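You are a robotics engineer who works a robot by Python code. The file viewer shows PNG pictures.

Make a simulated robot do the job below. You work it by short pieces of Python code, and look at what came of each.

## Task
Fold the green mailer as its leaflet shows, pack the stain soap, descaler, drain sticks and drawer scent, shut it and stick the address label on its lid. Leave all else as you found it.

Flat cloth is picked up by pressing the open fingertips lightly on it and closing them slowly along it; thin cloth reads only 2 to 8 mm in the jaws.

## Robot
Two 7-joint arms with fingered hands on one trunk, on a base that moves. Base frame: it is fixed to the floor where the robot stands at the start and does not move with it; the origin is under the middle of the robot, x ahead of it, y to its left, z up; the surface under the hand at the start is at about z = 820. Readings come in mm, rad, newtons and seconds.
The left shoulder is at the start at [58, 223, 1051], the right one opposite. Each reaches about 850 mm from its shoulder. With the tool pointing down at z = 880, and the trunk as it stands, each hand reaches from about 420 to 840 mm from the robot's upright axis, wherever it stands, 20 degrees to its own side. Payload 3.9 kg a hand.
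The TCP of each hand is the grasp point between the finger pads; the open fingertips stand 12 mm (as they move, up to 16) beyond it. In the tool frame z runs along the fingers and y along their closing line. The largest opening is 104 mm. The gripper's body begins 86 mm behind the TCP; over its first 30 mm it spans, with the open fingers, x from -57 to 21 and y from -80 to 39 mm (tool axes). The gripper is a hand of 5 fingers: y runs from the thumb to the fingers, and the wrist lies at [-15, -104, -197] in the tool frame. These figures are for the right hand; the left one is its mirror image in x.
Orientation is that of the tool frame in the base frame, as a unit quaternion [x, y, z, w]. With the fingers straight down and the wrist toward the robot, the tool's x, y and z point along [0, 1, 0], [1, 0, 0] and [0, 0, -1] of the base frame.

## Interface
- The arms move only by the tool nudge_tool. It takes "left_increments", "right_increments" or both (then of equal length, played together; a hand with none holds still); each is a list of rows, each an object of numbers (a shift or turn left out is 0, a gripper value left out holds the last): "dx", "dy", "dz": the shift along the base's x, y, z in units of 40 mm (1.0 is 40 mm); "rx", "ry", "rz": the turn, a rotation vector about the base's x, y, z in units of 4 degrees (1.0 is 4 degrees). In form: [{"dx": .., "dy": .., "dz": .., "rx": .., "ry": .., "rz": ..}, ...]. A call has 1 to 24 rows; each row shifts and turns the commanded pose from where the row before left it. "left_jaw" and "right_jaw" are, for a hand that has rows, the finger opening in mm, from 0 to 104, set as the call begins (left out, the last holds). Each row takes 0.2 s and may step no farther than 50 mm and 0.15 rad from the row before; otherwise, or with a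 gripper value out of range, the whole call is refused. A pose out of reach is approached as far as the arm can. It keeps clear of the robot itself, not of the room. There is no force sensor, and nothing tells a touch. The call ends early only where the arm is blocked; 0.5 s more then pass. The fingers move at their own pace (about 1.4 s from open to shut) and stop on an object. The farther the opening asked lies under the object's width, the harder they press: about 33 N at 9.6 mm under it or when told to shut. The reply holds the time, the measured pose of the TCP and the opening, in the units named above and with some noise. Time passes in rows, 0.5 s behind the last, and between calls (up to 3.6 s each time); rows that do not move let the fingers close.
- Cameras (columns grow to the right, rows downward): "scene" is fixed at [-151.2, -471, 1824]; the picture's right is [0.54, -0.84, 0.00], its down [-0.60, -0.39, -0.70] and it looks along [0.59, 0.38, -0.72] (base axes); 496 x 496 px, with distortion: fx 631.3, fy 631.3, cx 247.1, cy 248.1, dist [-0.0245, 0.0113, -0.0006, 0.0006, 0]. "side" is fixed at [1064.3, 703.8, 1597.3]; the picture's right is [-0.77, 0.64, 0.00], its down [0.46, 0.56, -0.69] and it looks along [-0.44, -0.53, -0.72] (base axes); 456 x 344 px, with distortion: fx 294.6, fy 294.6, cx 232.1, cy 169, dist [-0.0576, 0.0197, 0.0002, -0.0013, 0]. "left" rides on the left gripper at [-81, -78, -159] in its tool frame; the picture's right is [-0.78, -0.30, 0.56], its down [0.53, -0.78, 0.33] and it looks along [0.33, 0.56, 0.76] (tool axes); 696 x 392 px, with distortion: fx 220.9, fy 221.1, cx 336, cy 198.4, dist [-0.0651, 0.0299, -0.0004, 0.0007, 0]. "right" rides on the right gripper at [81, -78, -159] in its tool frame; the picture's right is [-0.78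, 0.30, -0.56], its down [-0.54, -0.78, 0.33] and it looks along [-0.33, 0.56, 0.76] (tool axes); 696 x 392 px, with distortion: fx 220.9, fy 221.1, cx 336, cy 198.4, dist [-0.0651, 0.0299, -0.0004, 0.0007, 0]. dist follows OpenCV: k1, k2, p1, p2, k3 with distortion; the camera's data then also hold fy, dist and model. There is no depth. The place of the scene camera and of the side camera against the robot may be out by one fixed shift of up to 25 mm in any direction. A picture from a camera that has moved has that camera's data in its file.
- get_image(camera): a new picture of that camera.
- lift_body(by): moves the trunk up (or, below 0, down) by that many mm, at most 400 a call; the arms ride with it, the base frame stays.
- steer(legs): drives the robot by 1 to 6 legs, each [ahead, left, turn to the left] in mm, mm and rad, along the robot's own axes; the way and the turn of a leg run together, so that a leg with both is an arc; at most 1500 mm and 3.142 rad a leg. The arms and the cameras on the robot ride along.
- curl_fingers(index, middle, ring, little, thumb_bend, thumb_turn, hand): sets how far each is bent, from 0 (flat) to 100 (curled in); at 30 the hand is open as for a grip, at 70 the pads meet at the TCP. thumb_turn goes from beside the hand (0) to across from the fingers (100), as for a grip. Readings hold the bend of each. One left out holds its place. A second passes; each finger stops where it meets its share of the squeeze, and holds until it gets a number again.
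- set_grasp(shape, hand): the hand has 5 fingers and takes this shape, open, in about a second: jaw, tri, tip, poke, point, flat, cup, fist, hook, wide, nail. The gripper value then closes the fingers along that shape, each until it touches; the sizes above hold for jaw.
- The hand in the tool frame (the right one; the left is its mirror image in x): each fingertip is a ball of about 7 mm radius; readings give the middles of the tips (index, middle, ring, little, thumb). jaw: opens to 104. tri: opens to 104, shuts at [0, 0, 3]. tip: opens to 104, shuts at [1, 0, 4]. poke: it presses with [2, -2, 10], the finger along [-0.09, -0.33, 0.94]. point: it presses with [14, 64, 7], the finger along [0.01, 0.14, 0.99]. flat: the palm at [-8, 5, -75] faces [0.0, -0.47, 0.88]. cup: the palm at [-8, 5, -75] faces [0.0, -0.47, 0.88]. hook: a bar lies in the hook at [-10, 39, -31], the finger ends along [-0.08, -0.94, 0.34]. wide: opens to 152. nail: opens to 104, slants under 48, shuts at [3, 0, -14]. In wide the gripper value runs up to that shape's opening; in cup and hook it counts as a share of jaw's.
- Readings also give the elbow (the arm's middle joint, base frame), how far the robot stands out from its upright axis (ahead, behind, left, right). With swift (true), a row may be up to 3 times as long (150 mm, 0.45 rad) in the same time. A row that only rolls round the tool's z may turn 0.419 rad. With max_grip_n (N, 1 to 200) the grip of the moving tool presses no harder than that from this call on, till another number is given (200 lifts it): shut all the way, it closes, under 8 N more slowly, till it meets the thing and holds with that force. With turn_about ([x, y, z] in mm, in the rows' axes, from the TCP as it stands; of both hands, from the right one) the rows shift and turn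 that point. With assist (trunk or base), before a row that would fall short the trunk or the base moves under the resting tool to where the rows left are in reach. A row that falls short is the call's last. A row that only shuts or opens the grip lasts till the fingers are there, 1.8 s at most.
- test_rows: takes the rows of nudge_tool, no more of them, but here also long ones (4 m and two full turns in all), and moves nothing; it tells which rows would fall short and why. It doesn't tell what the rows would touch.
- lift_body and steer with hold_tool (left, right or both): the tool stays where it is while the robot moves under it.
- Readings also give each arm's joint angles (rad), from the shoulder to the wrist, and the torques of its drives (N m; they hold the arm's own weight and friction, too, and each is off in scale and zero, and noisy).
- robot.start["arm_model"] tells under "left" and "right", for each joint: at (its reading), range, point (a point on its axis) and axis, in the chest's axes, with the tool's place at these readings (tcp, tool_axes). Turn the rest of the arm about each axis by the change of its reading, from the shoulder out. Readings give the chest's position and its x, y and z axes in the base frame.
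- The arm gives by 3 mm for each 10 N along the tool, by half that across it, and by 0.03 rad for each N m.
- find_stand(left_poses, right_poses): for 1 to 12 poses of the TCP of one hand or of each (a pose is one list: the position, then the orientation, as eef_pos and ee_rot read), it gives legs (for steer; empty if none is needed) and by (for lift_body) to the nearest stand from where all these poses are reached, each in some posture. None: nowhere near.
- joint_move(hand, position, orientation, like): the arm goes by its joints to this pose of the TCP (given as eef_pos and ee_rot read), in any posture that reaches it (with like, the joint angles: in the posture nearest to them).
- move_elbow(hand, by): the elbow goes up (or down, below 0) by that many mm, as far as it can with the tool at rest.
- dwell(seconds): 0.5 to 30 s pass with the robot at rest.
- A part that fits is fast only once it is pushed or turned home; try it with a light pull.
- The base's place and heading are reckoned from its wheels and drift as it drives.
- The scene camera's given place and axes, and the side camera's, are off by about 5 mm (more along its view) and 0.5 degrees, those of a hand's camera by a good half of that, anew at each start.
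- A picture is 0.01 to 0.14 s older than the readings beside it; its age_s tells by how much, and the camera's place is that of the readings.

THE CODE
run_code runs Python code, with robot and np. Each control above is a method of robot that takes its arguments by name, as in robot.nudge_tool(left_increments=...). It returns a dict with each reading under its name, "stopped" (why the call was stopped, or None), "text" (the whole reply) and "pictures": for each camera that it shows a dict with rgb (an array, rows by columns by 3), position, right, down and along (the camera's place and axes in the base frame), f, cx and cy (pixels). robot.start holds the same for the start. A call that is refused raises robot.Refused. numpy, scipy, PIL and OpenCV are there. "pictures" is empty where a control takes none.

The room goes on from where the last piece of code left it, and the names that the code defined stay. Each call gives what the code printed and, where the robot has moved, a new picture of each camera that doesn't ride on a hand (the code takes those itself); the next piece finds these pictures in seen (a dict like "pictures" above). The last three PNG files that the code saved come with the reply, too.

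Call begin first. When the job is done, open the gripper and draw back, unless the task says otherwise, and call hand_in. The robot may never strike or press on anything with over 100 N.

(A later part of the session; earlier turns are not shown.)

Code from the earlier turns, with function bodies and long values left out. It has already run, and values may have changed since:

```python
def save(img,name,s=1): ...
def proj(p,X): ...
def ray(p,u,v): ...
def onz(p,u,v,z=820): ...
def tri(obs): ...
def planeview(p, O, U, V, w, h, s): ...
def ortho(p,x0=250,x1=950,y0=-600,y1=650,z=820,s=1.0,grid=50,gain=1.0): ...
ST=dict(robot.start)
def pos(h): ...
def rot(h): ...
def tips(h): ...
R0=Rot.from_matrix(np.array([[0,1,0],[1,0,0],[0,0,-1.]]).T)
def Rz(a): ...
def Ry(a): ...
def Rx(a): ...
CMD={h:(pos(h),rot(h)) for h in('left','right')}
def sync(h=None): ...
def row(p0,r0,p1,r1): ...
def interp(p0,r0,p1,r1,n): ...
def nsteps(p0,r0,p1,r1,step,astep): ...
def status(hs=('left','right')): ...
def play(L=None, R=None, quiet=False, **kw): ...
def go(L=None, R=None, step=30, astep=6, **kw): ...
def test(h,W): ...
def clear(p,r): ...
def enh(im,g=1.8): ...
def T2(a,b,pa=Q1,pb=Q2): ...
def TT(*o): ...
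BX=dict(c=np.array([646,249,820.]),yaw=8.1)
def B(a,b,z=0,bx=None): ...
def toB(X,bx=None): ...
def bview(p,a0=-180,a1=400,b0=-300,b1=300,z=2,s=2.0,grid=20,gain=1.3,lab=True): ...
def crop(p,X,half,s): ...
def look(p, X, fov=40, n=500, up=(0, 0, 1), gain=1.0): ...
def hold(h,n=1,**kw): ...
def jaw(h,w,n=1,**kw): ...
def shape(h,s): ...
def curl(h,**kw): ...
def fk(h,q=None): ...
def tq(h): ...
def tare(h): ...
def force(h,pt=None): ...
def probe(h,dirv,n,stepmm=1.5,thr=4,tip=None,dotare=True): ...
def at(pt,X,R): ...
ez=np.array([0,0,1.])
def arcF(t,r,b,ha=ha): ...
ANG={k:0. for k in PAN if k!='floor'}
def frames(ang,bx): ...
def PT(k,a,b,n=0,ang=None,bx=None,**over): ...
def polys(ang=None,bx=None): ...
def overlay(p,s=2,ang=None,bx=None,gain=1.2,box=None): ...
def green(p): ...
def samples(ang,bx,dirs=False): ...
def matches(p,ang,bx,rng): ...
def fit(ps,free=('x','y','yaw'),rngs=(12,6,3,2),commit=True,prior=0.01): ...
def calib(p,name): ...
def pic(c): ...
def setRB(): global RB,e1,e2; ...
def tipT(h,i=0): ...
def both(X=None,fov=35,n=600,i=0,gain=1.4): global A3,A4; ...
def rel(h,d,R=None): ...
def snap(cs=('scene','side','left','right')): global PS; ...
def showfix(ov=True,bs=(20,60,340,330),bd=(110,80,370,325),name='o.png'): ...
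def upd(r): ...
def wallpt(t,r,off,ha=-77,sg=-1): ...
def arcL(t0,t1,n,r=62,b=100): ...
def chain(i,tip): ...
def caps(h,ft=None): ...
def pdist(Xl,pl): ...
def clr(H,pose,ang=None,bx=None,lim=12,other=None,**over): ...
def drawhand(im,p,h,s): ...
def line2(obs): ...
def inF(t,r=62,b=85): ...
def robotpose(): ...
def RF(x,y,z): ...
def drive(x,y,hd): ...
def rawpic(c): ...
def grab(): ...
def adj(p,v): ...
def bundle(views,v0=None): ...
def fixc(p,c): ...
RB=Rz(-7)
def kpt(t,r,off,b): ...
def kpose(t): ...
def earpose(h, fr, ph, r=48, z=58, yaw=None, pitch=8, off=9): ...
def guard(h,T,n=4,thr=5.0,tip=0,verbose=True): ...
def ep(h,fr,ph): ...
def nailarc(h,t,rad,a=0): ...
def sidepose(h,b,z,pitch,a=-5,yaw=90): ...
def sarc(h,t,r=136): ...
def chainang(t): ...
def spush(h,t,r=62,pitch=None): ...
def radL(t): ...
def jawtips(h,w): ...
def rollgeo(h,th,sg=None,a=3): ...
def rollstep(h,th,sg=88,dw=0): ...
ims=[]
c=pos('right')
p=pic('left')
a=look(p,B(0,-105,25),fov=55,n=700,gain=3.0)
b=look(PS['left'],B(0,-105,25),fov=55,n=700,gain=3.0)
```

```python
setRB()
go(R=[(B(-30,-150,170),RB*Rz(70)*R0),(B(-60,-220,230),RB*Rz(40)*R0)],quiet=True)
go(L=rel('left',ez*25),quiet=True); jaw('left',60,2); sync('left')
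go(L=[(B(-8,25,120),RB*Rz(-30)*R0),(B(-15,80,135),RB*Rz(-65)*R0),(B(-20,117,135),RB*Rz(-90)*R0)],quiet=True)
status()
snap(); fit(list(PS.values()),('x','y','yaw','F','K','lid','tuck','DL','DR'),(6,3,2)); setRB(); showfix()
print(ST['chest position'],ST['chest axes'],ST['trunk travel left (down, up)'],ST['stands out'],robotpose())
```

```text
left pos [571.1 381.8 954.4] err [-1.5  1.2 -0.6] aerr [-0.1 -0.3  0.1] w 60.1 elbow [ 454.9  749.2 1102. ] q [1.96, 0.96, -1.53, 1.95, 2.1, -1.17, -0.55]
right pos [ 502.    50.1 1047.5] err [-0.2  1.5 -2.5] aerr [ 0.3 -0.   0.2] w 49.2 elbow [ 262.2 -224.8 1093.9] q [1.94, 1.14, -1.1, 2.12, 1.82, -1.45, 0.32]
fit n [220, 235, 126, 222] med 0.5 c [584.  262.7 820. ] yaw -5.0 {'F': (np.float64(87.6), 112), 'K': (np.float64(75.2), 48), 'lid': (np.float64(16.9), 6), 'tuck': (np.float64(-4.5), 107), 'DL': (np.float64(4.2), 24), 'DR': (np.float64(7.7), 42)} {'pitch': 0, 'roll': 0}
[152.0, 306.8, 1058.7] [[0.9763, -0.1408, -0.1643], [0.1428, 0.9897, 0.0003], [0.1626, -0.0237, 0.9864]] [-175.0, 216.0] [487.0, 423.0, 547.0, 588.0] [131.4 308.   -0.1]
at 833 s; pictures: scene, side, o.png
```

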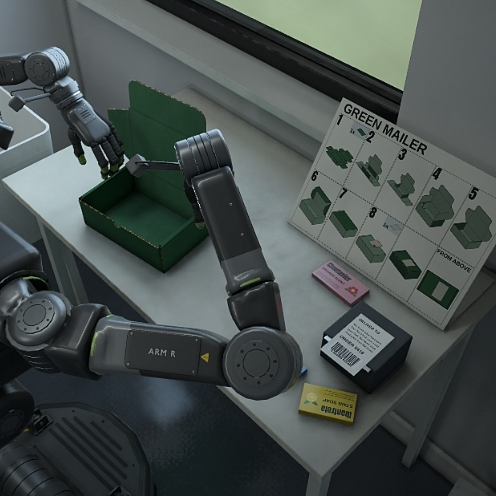

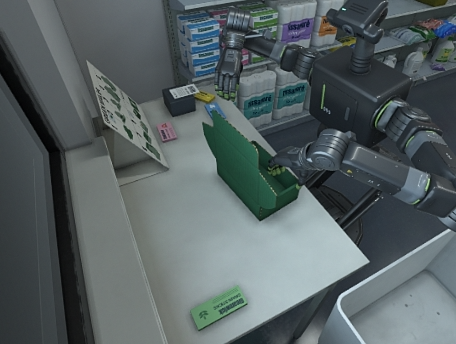

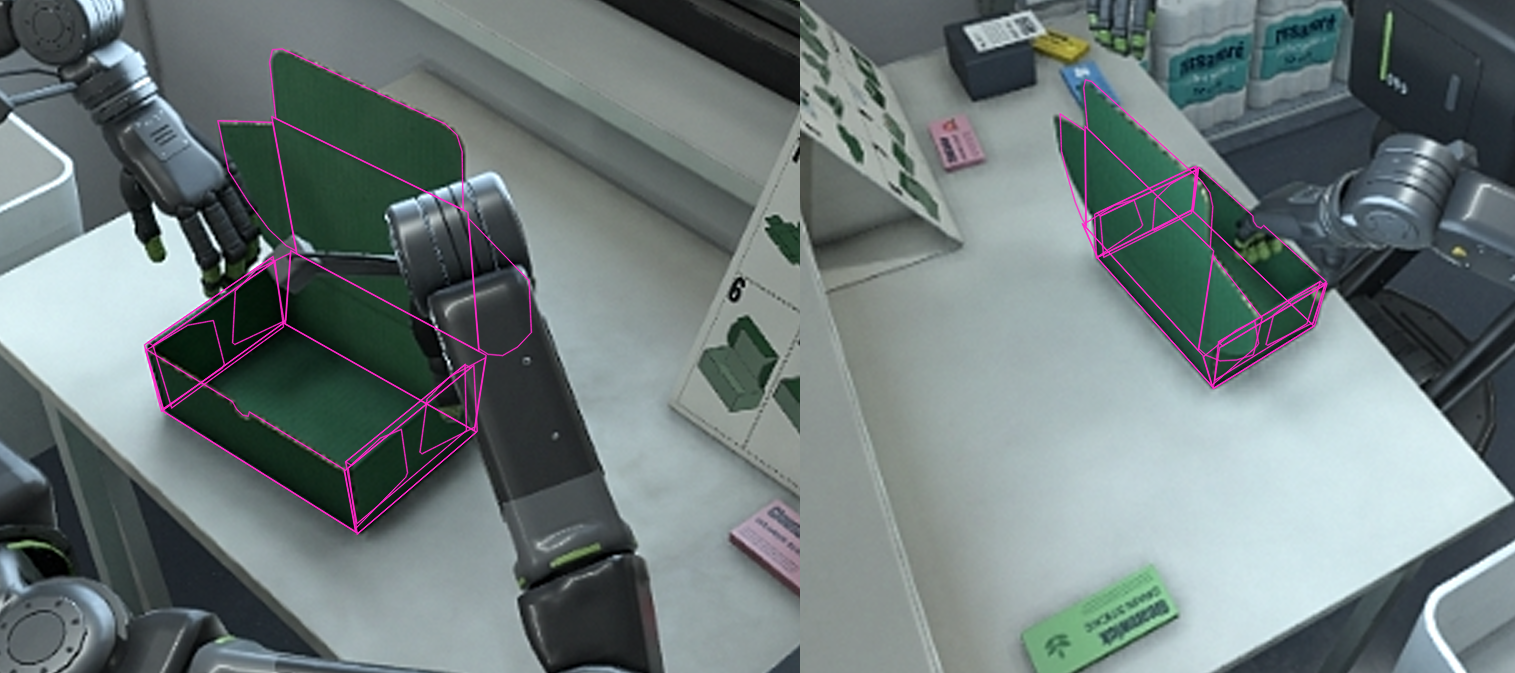

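```python
ANG.update(K=86,lid=1.5,tuck=0,DL=2,DR=2,eFL=90,eKL=90,eFR=90,eKR=90,SL=90,SR=90)
fit(list(PS.values()),('x','y','yaw','F','lid','DL','DR'),(6,3,2)); setRB()
print([toB(PT('tuck',a,0)) for a in (307,362,379)])
def tuckpinch(be,r=55,b=0,lead=0):
    X=PT('tuck',307+r,b,0,tuck=be)
    return at(np.array([0,0,3.]),X,RB*Ry(-(be+lead))*R0)
WT=[(B(-20,-80,300),RB*Rz(15)*R0),(B(40,0,345),RB*R0),(tuckpinch(0)[0]+ez*50,RB*R0)]+[tuckpinch(b) for b in (0,15,30,45,60,75)]
print(test('right',WT)['text'])
HL=caps('left',jawtips('left',8)); LP=(B(-20,117.3,48),RB*Rz(-90)*R0)
HR=caps('right',jawtips('right',3))
for be in (0,30,60,75): print(be,toB(tuckpinch(be)[0]),clr(HR,tuckpinch(be),other=(HL,LP),tuck=be))
print(clr(HL,LP))
```

```text
fit n [215, 256, 110, 220] med 0.48 c [584.1 262.5 820. ] yaw -5.01 {'F': (np.float64(87.4), 112), 'lid': (np.float64(0.5), 7), 'DL': (np.float64(7.1), 23), 'DR': (np.float64(0.4), 43)} {'pitch': 0, 'roll': 0}
[array([ 91.7,  -0. , 231. ]), array([ 95. ,  -0. , 285.9]), array([ 96.1,  -0. , 302.9])]
every row is in reach
right fingertips at the last pose, as now bent (base frame): [[634.0, 266.0, 1098.0], [632.0, 248.0, 1098.0], [627.0, 232.0, 1099.0], [615.0, 219.0, 1106.0], [615.0, 261.0, 1036.0]]
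0 [ 95.   -0.  288.9] {'tuck': (0, 'ix2')}
30 [ 65.6  -0.  282.8] {'tuck': (0, 'ix2')}
60 [ 43.2  -0.  262.9] {'tuck': (0, 'ix2')}
75 [ 36.6   0.  249.2] {'tuck': (0, 'ix2')}
{'eFL': (2, 'th2'), 'eKL': (4, 'ri2'), 'SL': (0, 'th2'), 'IL': (-1, 'mi2')}
at 833 s; pictures: scene, side
```

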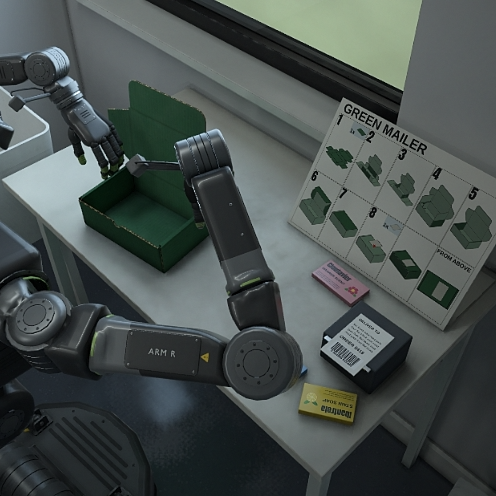

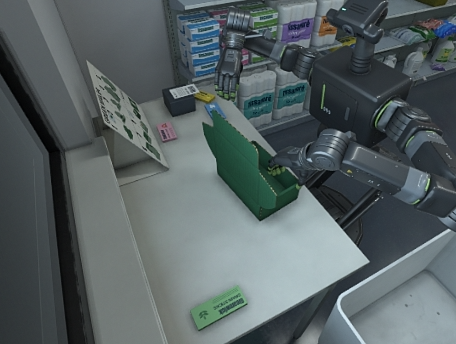

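```python
go(L=[(B(-20,118,90),RB*Rz(-90)*R0),(B(-20,118,50),RB*Rz(-90)*R0)],quiet=True,left_jaw=40)
jaw('left',3,4); hold('left',3)
print(ST['left_grip_width'],[toB(t) for t in tips('left')])
go(L=rel('left',-ez*2.5),quiet=True)
go(R=WT[:3],quiet=True,right_jaw=40); status()
snap(); fit(list(PS.values()),('x','y','yaw','F','lid'),(6,3,2)); setRB(); showfix()
save(overlay(PS['right'],gain=1.5),'r.png')
```

```text
4.4 [array([-27.2, 111.7,  46.7]), array([-10.3, 111. ,  46.5]), array([  5.9, 113.8,  50.7]), array([ 20.3, 115.1,  63.4]), array([-21.7, 133. ,  47.8])]
left pos [572.8 383.6 868.5] err [-1.6  1.8  1. ] aerr [-0.2 -0.3 -0. ] w 5.1 elbow [ 456.2  754.  1072.1] q [1.87, 0.99, -1.67, 2.0, 1.99, -0.99, -0.62]
right pos [ 678.7  254.9 1157.3] err [-0.   0.7 -1.6] aerr [-0.2  0.3  0.4] w 39.5 elbow [ 425.4   15.4 1227.4] q [2.3, 0.14, -1.39, 1.21, 1.46, -1.67, 1.01]
fit n [203, 206, 106, 143] med 0.61 c [595.7 266.6 820. ] yaw -0.26 {'F': (np.float64(88.0), 76), 'lid': (np.float64(1.4), 7)} {'pitch': 0, 'roll': 0}
at 843 s; pictures: scene, side, o.png, r.png
```

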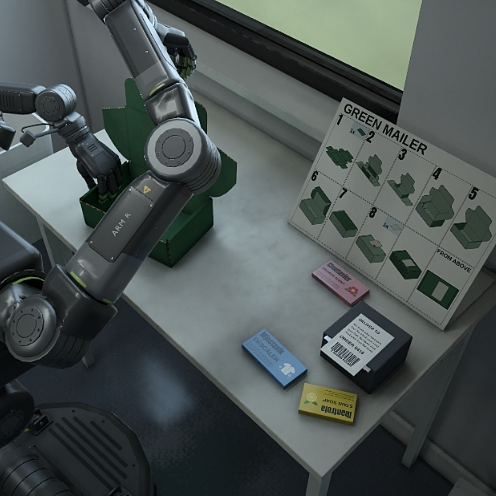

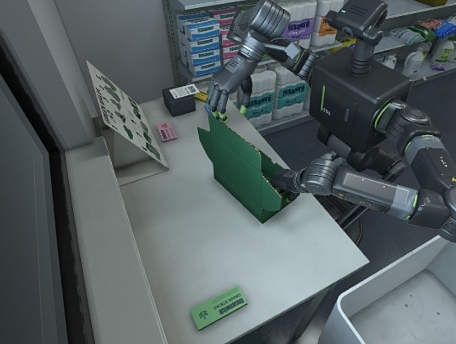

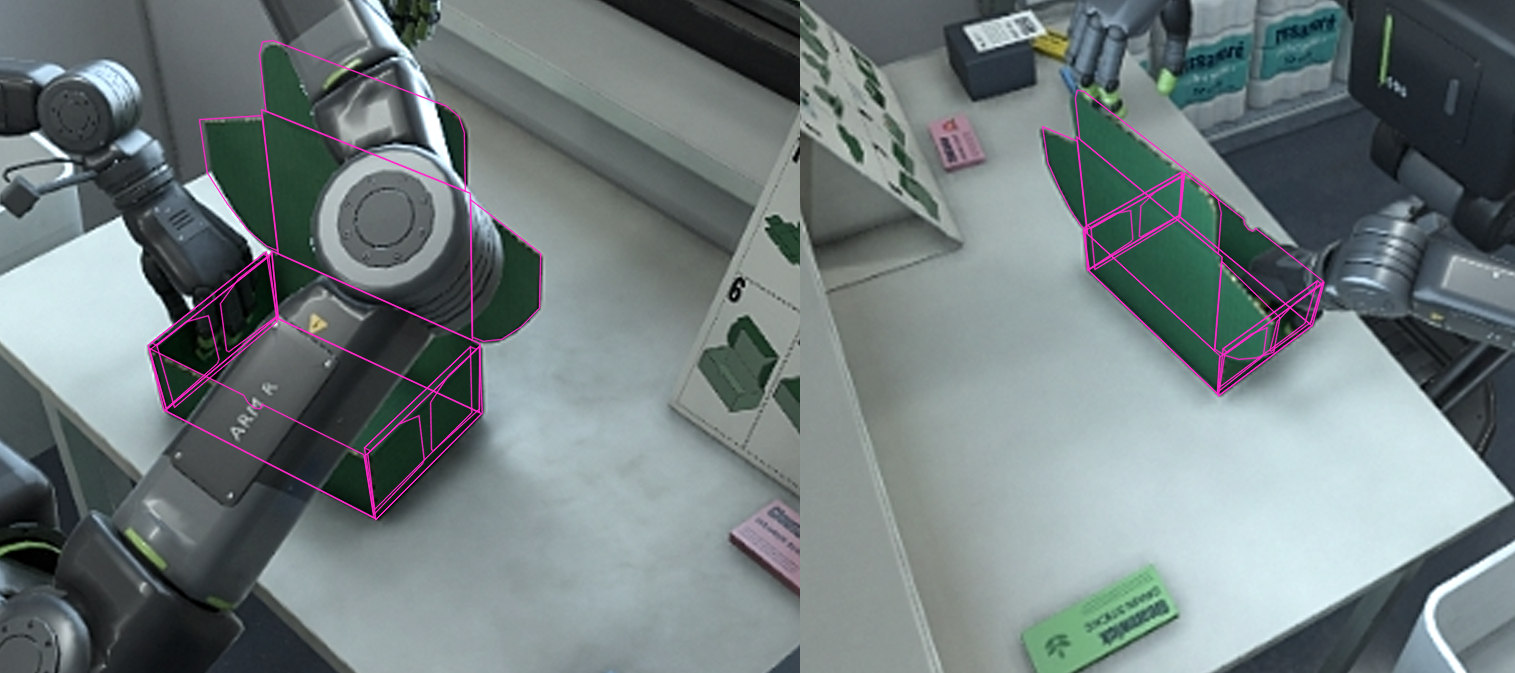

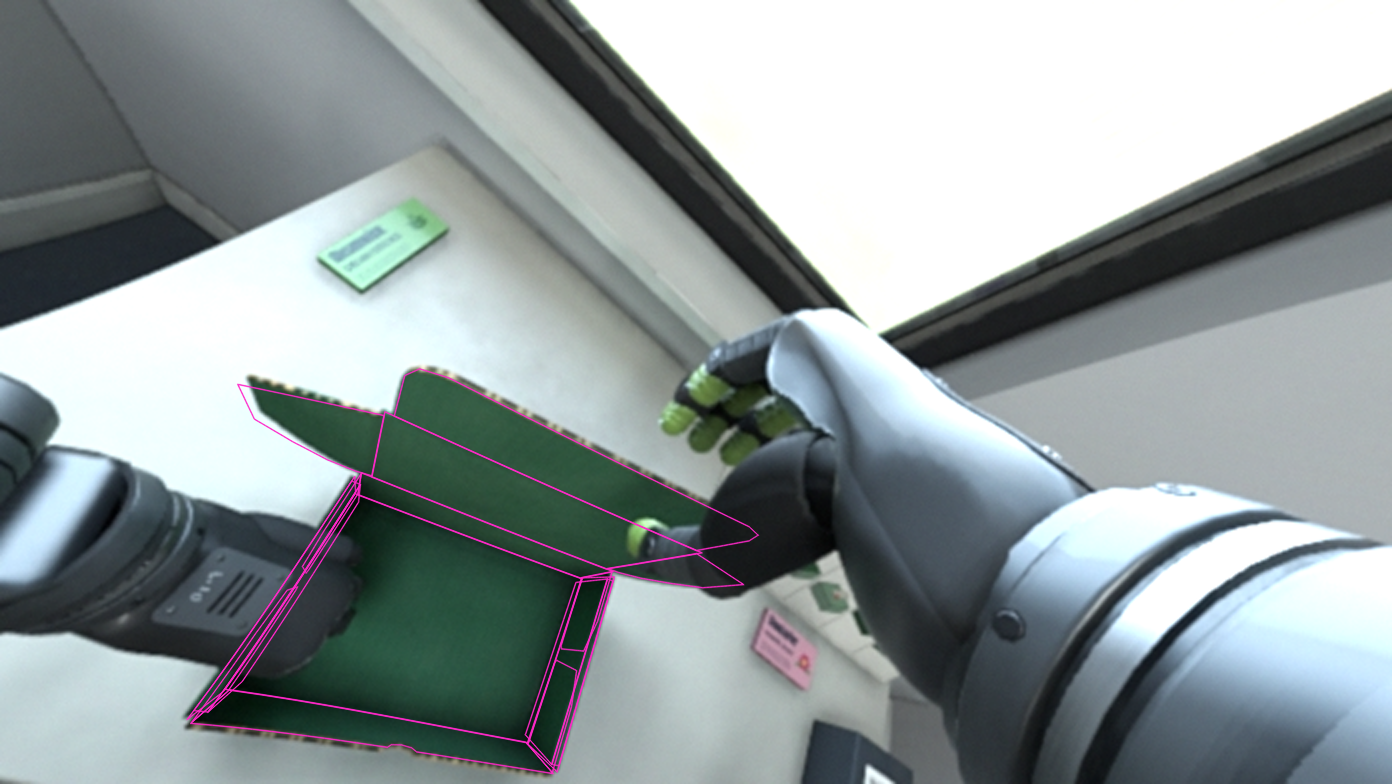

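```python
ANG.update(DL=1,DR=0); fit(list(PS.values()),('x','y','yaw','F','lid','DL'),(6,3,2)); setRB()
shape('right','tri'); jaw('right',36,4)
print(np.array(ST['right_fingertips']))
p0=tuckpinch(0)
go(R=[(p0[0]+ez*45,p0[1]),p0],quiet=True)
tare('right')
jaw('right',0,5)
print(ST['right_grip_width'],[toB(t) for t in tips('right')],Rz(-BX['yaw']).apply(force('right')[:3]))
print(np.array(ST['right_fingertips']))
save(overlay(pic('right'),gain=1.5),'r.png')
```

```text
fit n [186, 209, 122, 156] med 0.57 c [595.1 266.4 820. ] yaw 0.07 {'F': (np.float64(88.3), 75), 'lid': (np.float64(1.2), 5), 'DL': (np.float64(1.1), 42)} {'pitch': 0, 'roll': 0}
[[  8.9  24.3   4. ]
 [ -8.8  24.8   3.4]
 [-24.6  -7.  -54.6]
 [-36.4  -8.  -62.3]
 [ -0.2 -25.7   2.5]]
0.0 [array([ 98.5,  10.1, 284.9]), array([ 98.7,  -6.3, 286.8]), array([ 87.5, -23.7, 353.6]), array([ 88.4, -35.5, 357.9]), array([ 85.2,   1.2, 287.3])] [ 0.3  0.2 -1.1]
[[  8.4   4.4   3.7]
 [ -8.    4.5   1.8]
 [-25.3  -6.7 -65. ]
 [-37.1  -5.8 -69.4]
 [ -0.4  -8.9   1.3]]
at 851 s; pictures: scene, side, r.png
```

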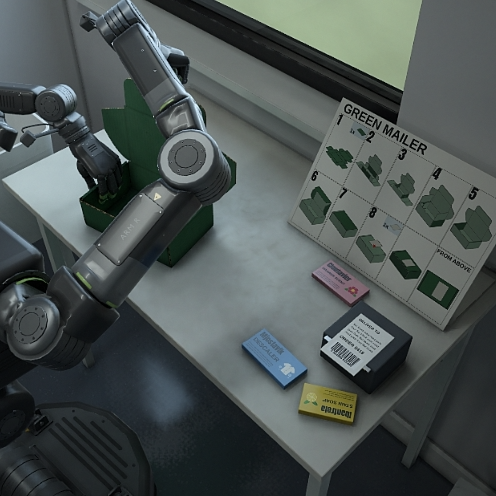

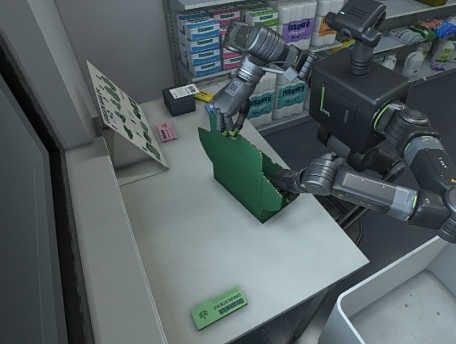

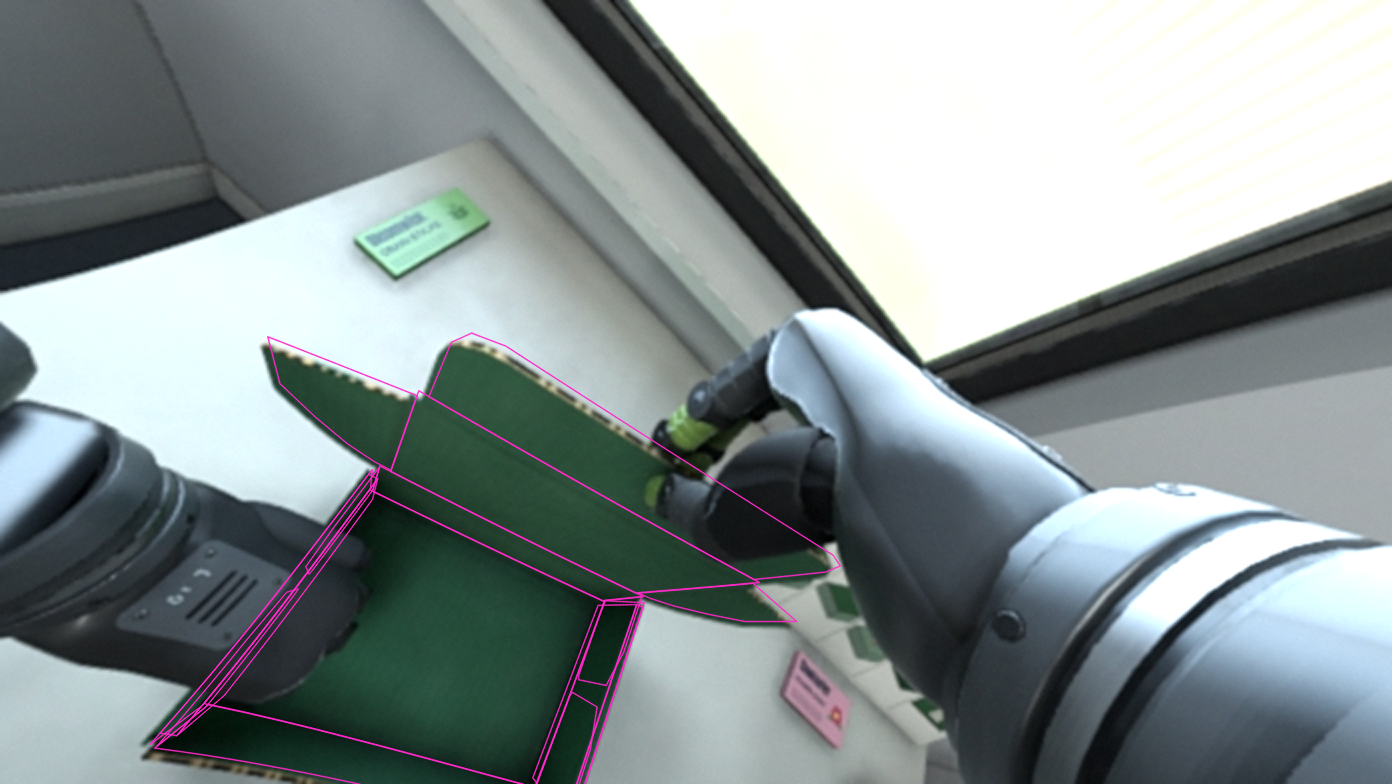

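```python
for T in ([4,8,12],[16,20,24],[28,32,36]):
    play(R=[tuckpinch(be,r=54,lead=min(be*0.6,7)) for be in T],quiet=True)
    print(T[-1],toB(pos('right')),RB.inv().apply(pos('right')-CMD['right'][0]),Rz(-BX['yaw']).apply(force('right')[:3]),ST['stopped'])
snap(); ANG['tuck']=34; fit(list(PS.values()),('lid','tuck'),(15,8,4,2)); showfix()
save(overlay(PS['right'],gain=1.5),'r.png')
```

```text
12 [ 80.3   1.2 288.9] [0.1 1.2 1.6] [-1.9  1.4  2.4] None
24 [ 68.6   2.1 285.9] [-0.1  2.1  1.9] [-3.5  0.8  5.4] None
36 [ 57.8   0.1 282.5] [-0.4  0.1  4. ] [-4.6  1.5  6.2] None
fit n [85, 207, 123, 60] med 0.59 c [595.1 266.4 820. ] yaw 0.07 {'lid': (np.float64(3.3), 8), 'tuck': (np.float64(31.7), 67)} {'pitch': 0, 'roll': 0}
at 854 s; pictures: scene, side, o.png, r.png
```

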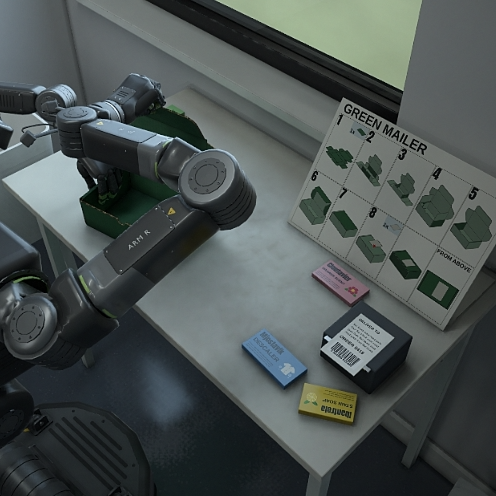

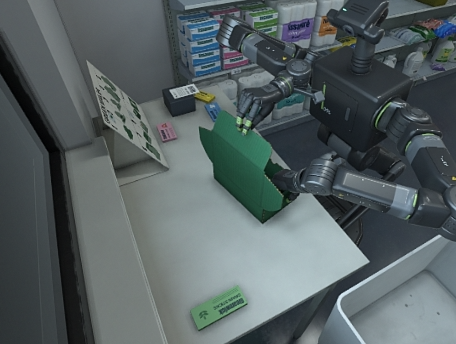

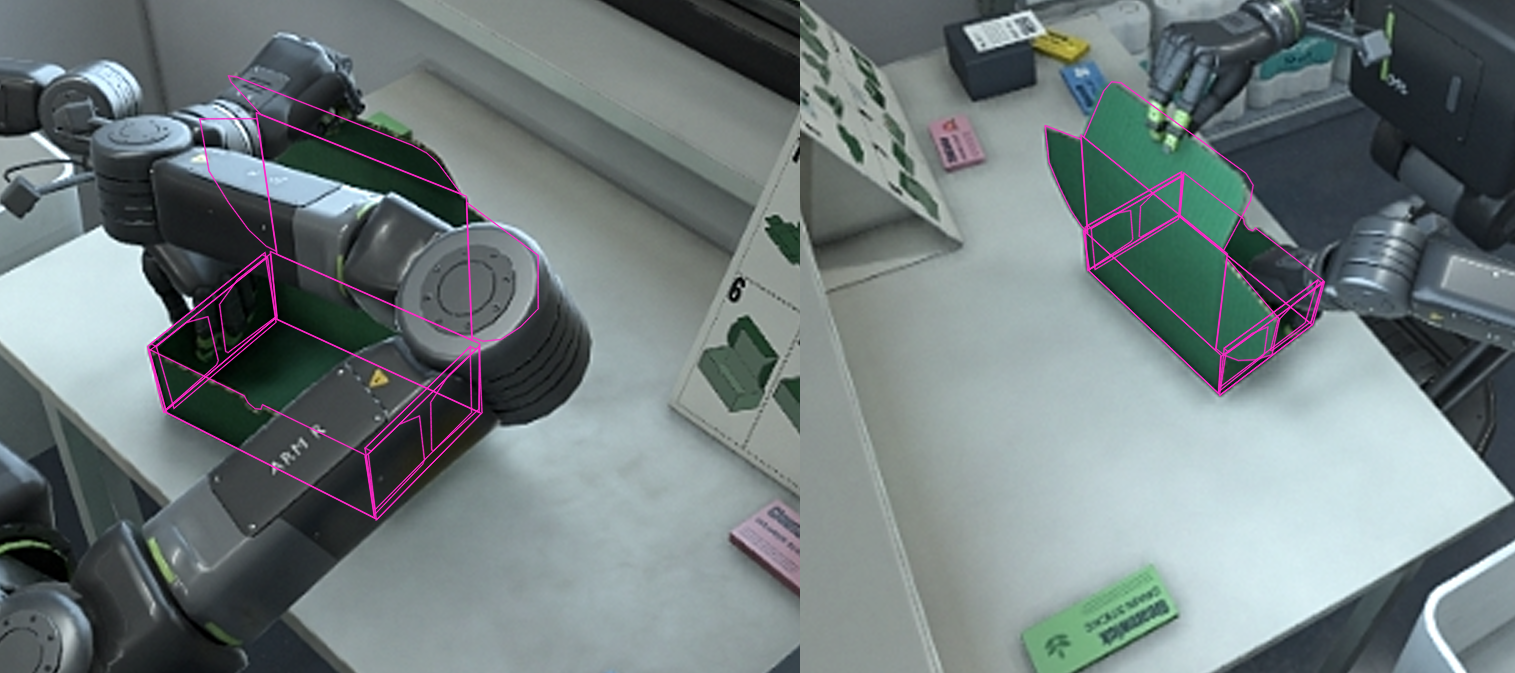

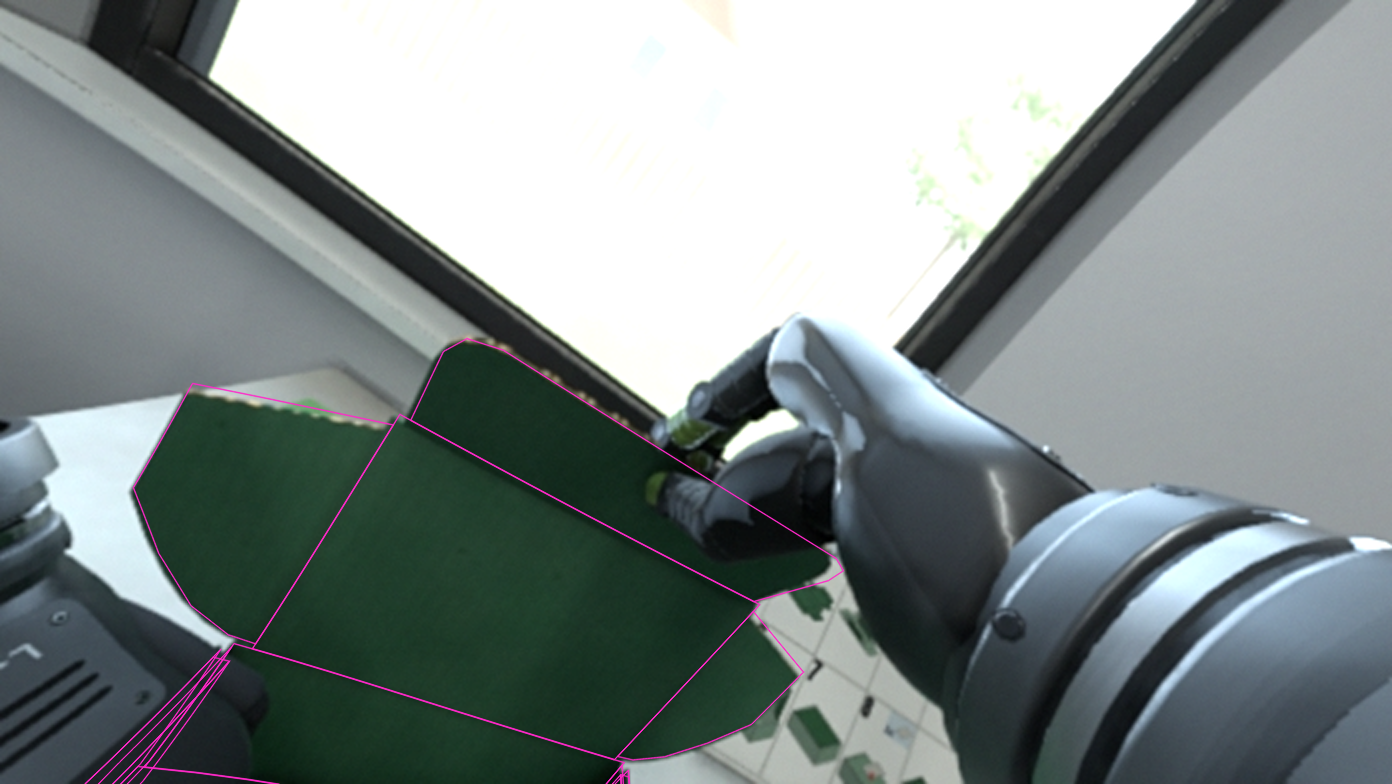

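```python
ANG['lid']=0.5
for T in ([41,46,51,56],[61,66,71,76]):
    play(R=[tuckpinch(be,r=54,lead=np.interp(be,[36,76],[7,-4])) for be in T],quiet=True)
    print(T[-1],toB(pos('right')),RB.inv().apply(pos('right')-CMD['right'][0]),ST['stopped'])
status()
curl('right',thumb_bend=30)
print(np.array(ST['right_fingertips']),ST['right_bend'],[toB(t) for t in tips('right')])
snap(); ANG['tuck']=72; fit(list(PS.values()),('lid','tuck'),(15,8,4,2)); showfix()
save(overlay(PS['right'],gain=1.5),'r.png')
```

```text
56 [ 44.8   1.8 268.6] [-1.5  1.8  3.1] None
76 [ 36.9   1.2 249.8] [-0.4  1.2  1.6] None
left pos [571.6 383.  867.9] err [-2.8  1.2  0.4] aerr [-0.2 -0.3 -0. ] w 4.7 elbow [ 453.   756.5 1071. ] q [1.86, 0.99, -1.67, 2.0, 1.99, -0.99, -0.62]
right pos [ 632.   267.7 1069.8] err [-0.4  1.2  1.6] aerr [ 0.  -0.2  0.3] w 0.0 elbow [ 450.1  -20.6 1164.9] q [2.13, 0.23, -1.97, 2.26, -0.1, -1.9, 1.96]
[[ 10.    5.7   4.9]
 [ -8.2   6.1   2.8]
 [-25.2  -3.4 -66.3]
 [-36.2  -5.1 -71.2]
 [ -8.  -56.2   1.3]] [66.0, 70.0, 100.0, 100.0, 32.0, 100.0] [array([ 42.3,  11.4, 253.1]), array([ 40.5,  -6.8, 254.2]), array([-28. , -24.2, 266.6]), array([-33.1, -35.2, 266.5]), array([ 19.9,  -7. , 195.4])]
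fit n [72, 204, 93, 37] med 0.6 c [595.1 266.4 820. ] yaw 0.07 {'lid': (np.float64(1.0), 22), 'tuck': (np.float64(78.5), 75)} {'pitch': 0, 'roll': 0}
at 858 s; pictures: scene, side, o.png, r.png
```

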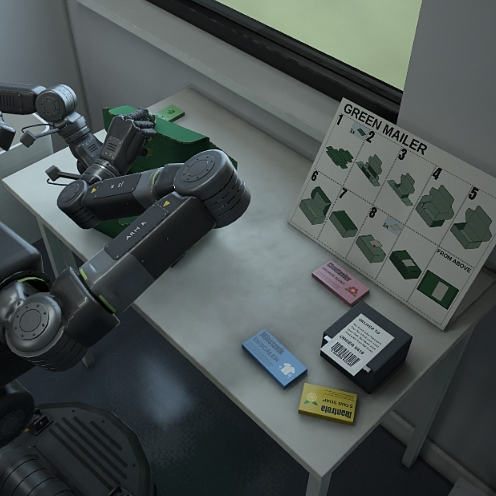

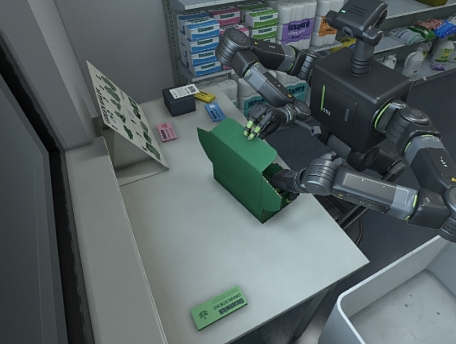

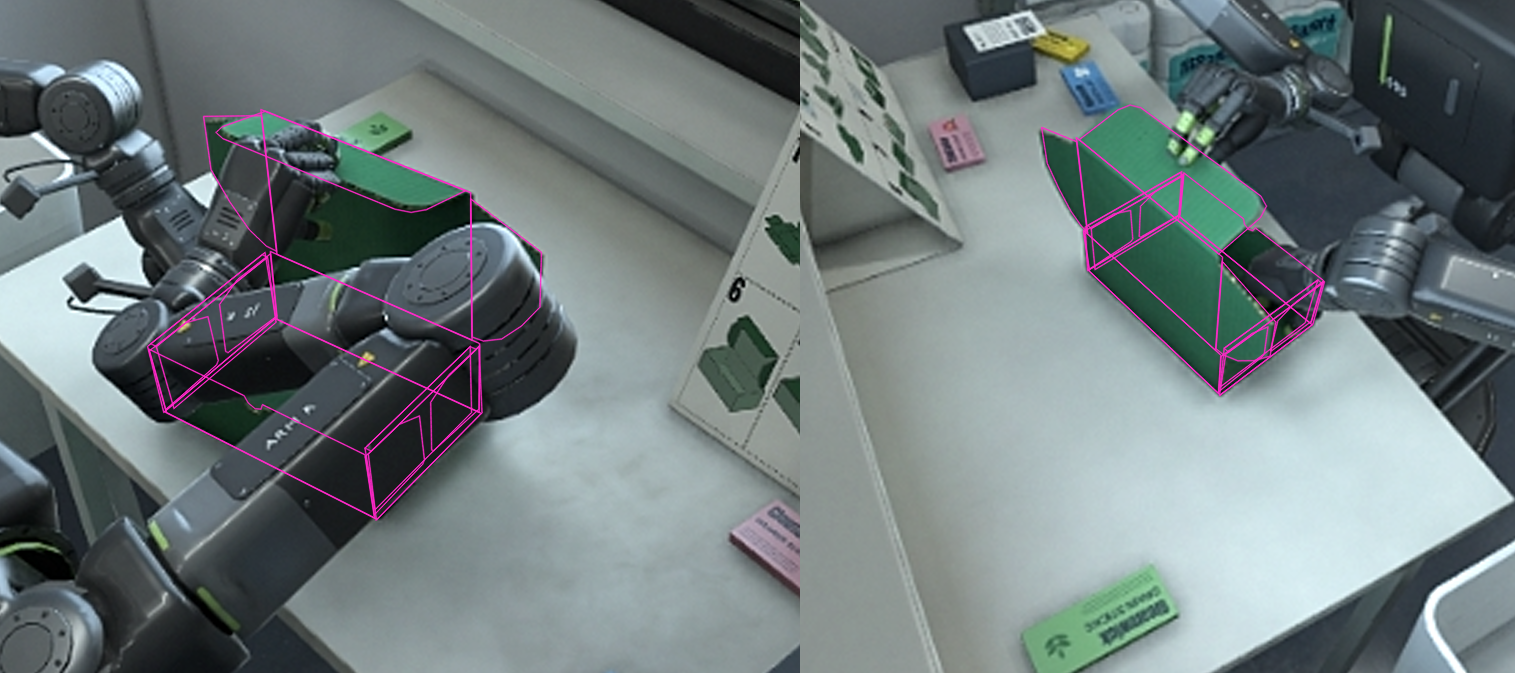

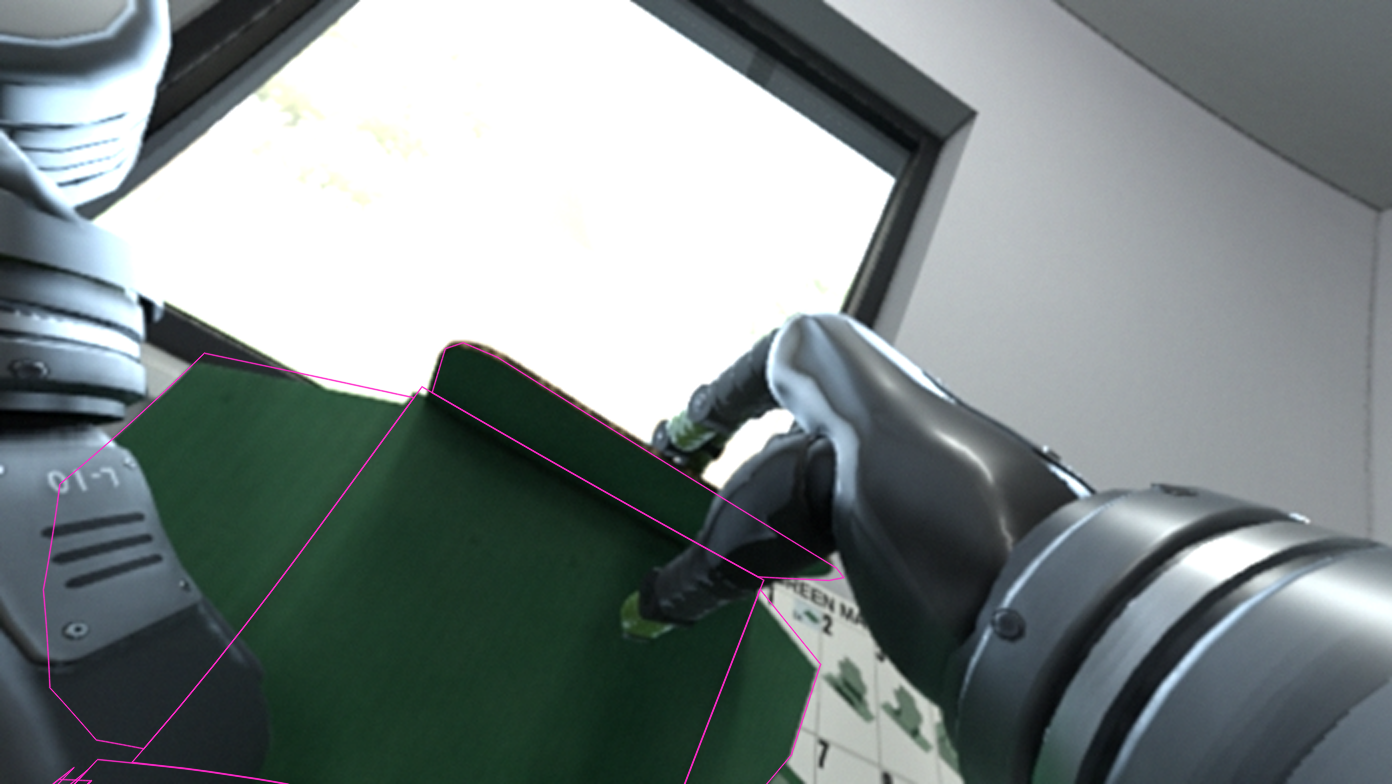

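```python
ft=(tipT('right',0)+tipT('right',1))/2
ANG['lid']=1.0
def tuckpush(be,lid=1.0):
    r=np.interp(be,[78,135],[54,47]); ps=np.interp(be,[78,135],[72,66])
    return at(ft,PT('tuck',307+r,1,-7.0,tuck=be,lid=lid),RB*Ry(-ps)*R0)
print(toB(tuckpush(78)[0]),toB(CMD['right'][0]))
WW=[tuckpush(b) for b in (84,91,98,105,112,119,125,130,134)]
print(test('right',WW)['text'][:200])
tare('right')
for S in (WW[:4],WW[4:7],WW[7:]):
    play(R=S,quiet=True)
    print(toB(tips('right')[0]),RB.inv().apply(pos('right')-CMD['right'][0]),Rz(-BX['yaw']).apply(force('right')[:3]),ST['stopped'])
snap(); ANG['tuck']=130; fit(list(PS.values()),('lid','tuck'),(15,8,4,2)); showfix()
save(overlay(PS['right'],gain=1.5),'r.png')
```

```text
[ 34.6   0.1 247.4] [ 37.4  -0.  248.2]
every row is in reach
right fingertips at the last pose, as now bent (base frame): [[647.0, 278.0, 1024.0], [645.0, 260.0, 1025.0], [578.0, 243.0, 1044.0], [573.0, 231.0, 1045.0], [619.0, 259.0, 969.0
[ 38.3  10.7 225.5] [-0.1  1.8  0.6] [1.9 1.7 0.4] None
[ 42.9  11.5 211.8] [-1.8  2.6  2.8] [0.7 2.1 1. ] None
[ 50.1  11.  206.4] [-1.   1.1  2.3] [-0.1  1.9  1.4] None
fit n [80, 206, 91, 20] med 0.57 c [595.1 266.4 820. ] yaw 0.07 {'lid': (np.float64(-0.3), 29), 'tuck': (np.float64(130.2), 48)} {'pitch': 0, 'roll': 0}
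at 862 s; pictures: scene, side, o.png, r.png
```

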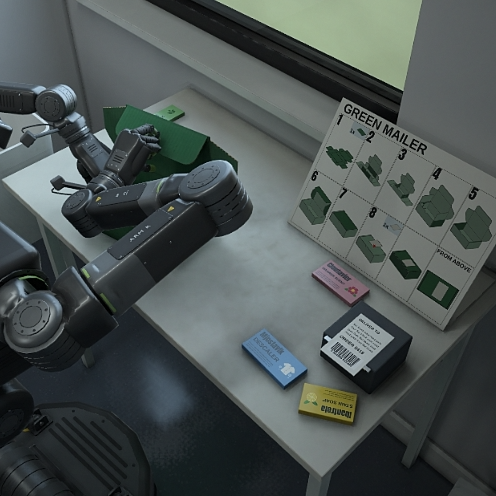

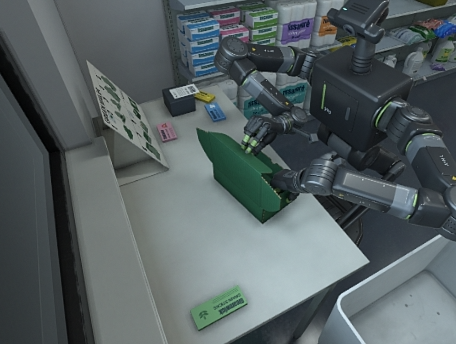

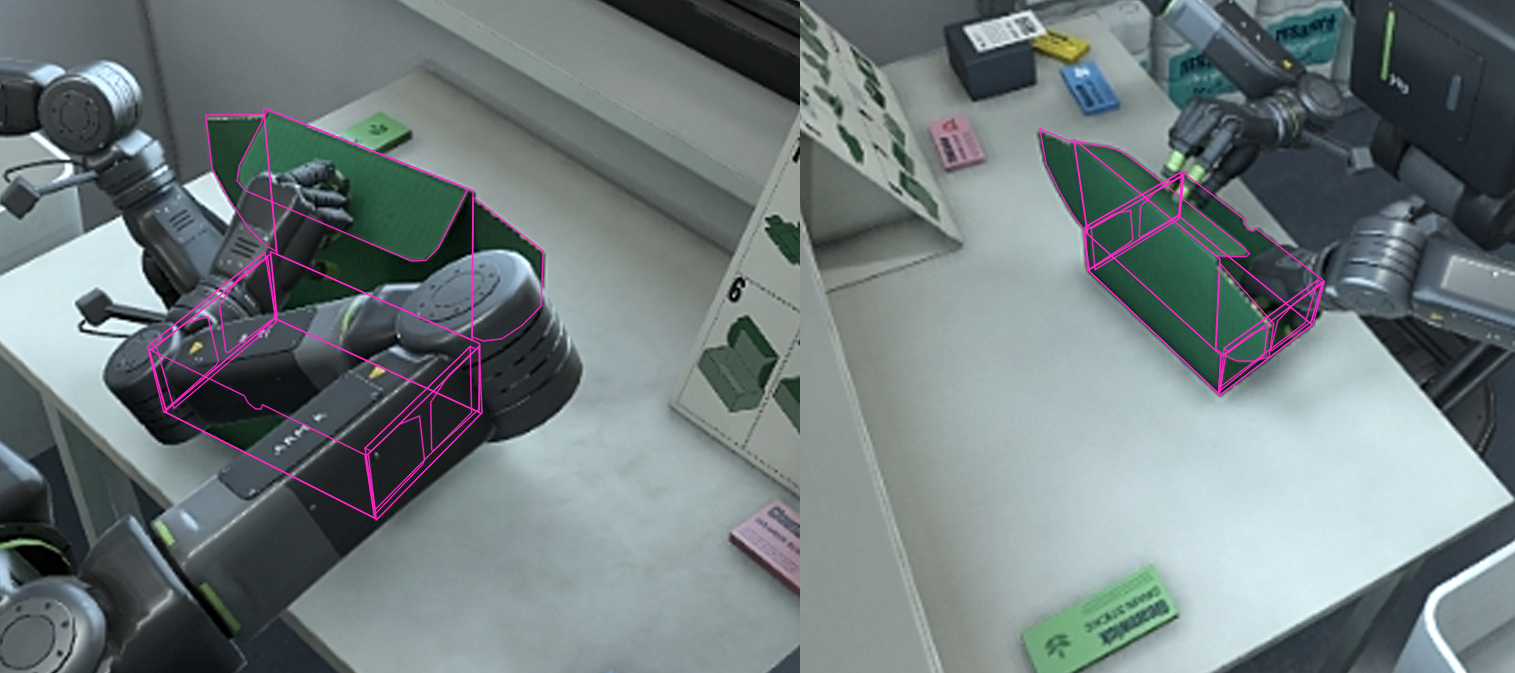

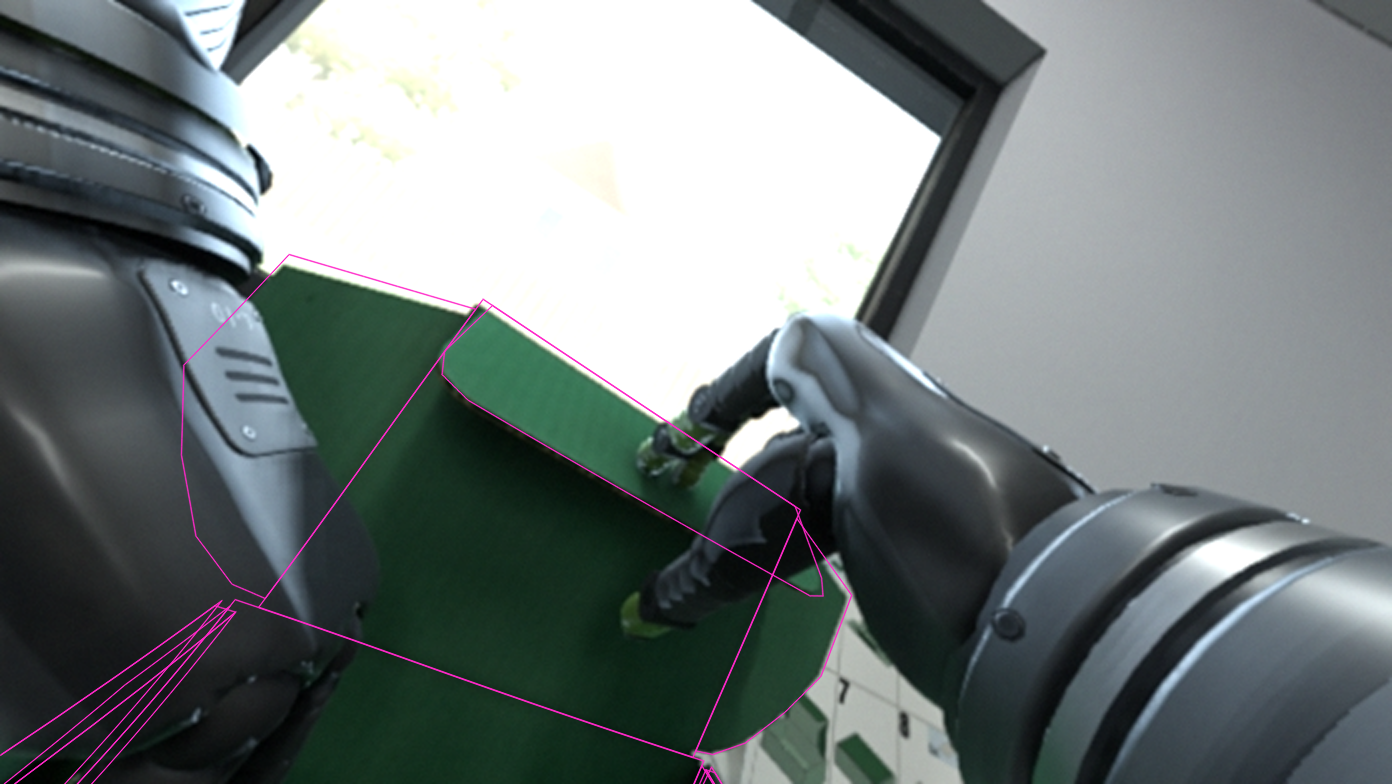

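```python
play(R=[tuckpush(b) for b in (126,118,110,102,94,86,80)],quiet=True)
hold('right',2)
snap(); ANG['tuck']=95; fit(list(PS.values()),('lid','tuck'),(15,8,4,2)); showfix()
save(overlay(PS['right'],gain=1.5),'r.png')
```

```text
fit n [73, 201, 97, 20] med 0.59 c [595.1 266.4 820. ] yaw 0.07 {'lid': (np.float64(0.6), 25), 'tuck': (np.float64(89.5), 79)} {'pitch': 0, 'roll': 0}
at 864 s; pictures: scene, side, o.png, r.png
```

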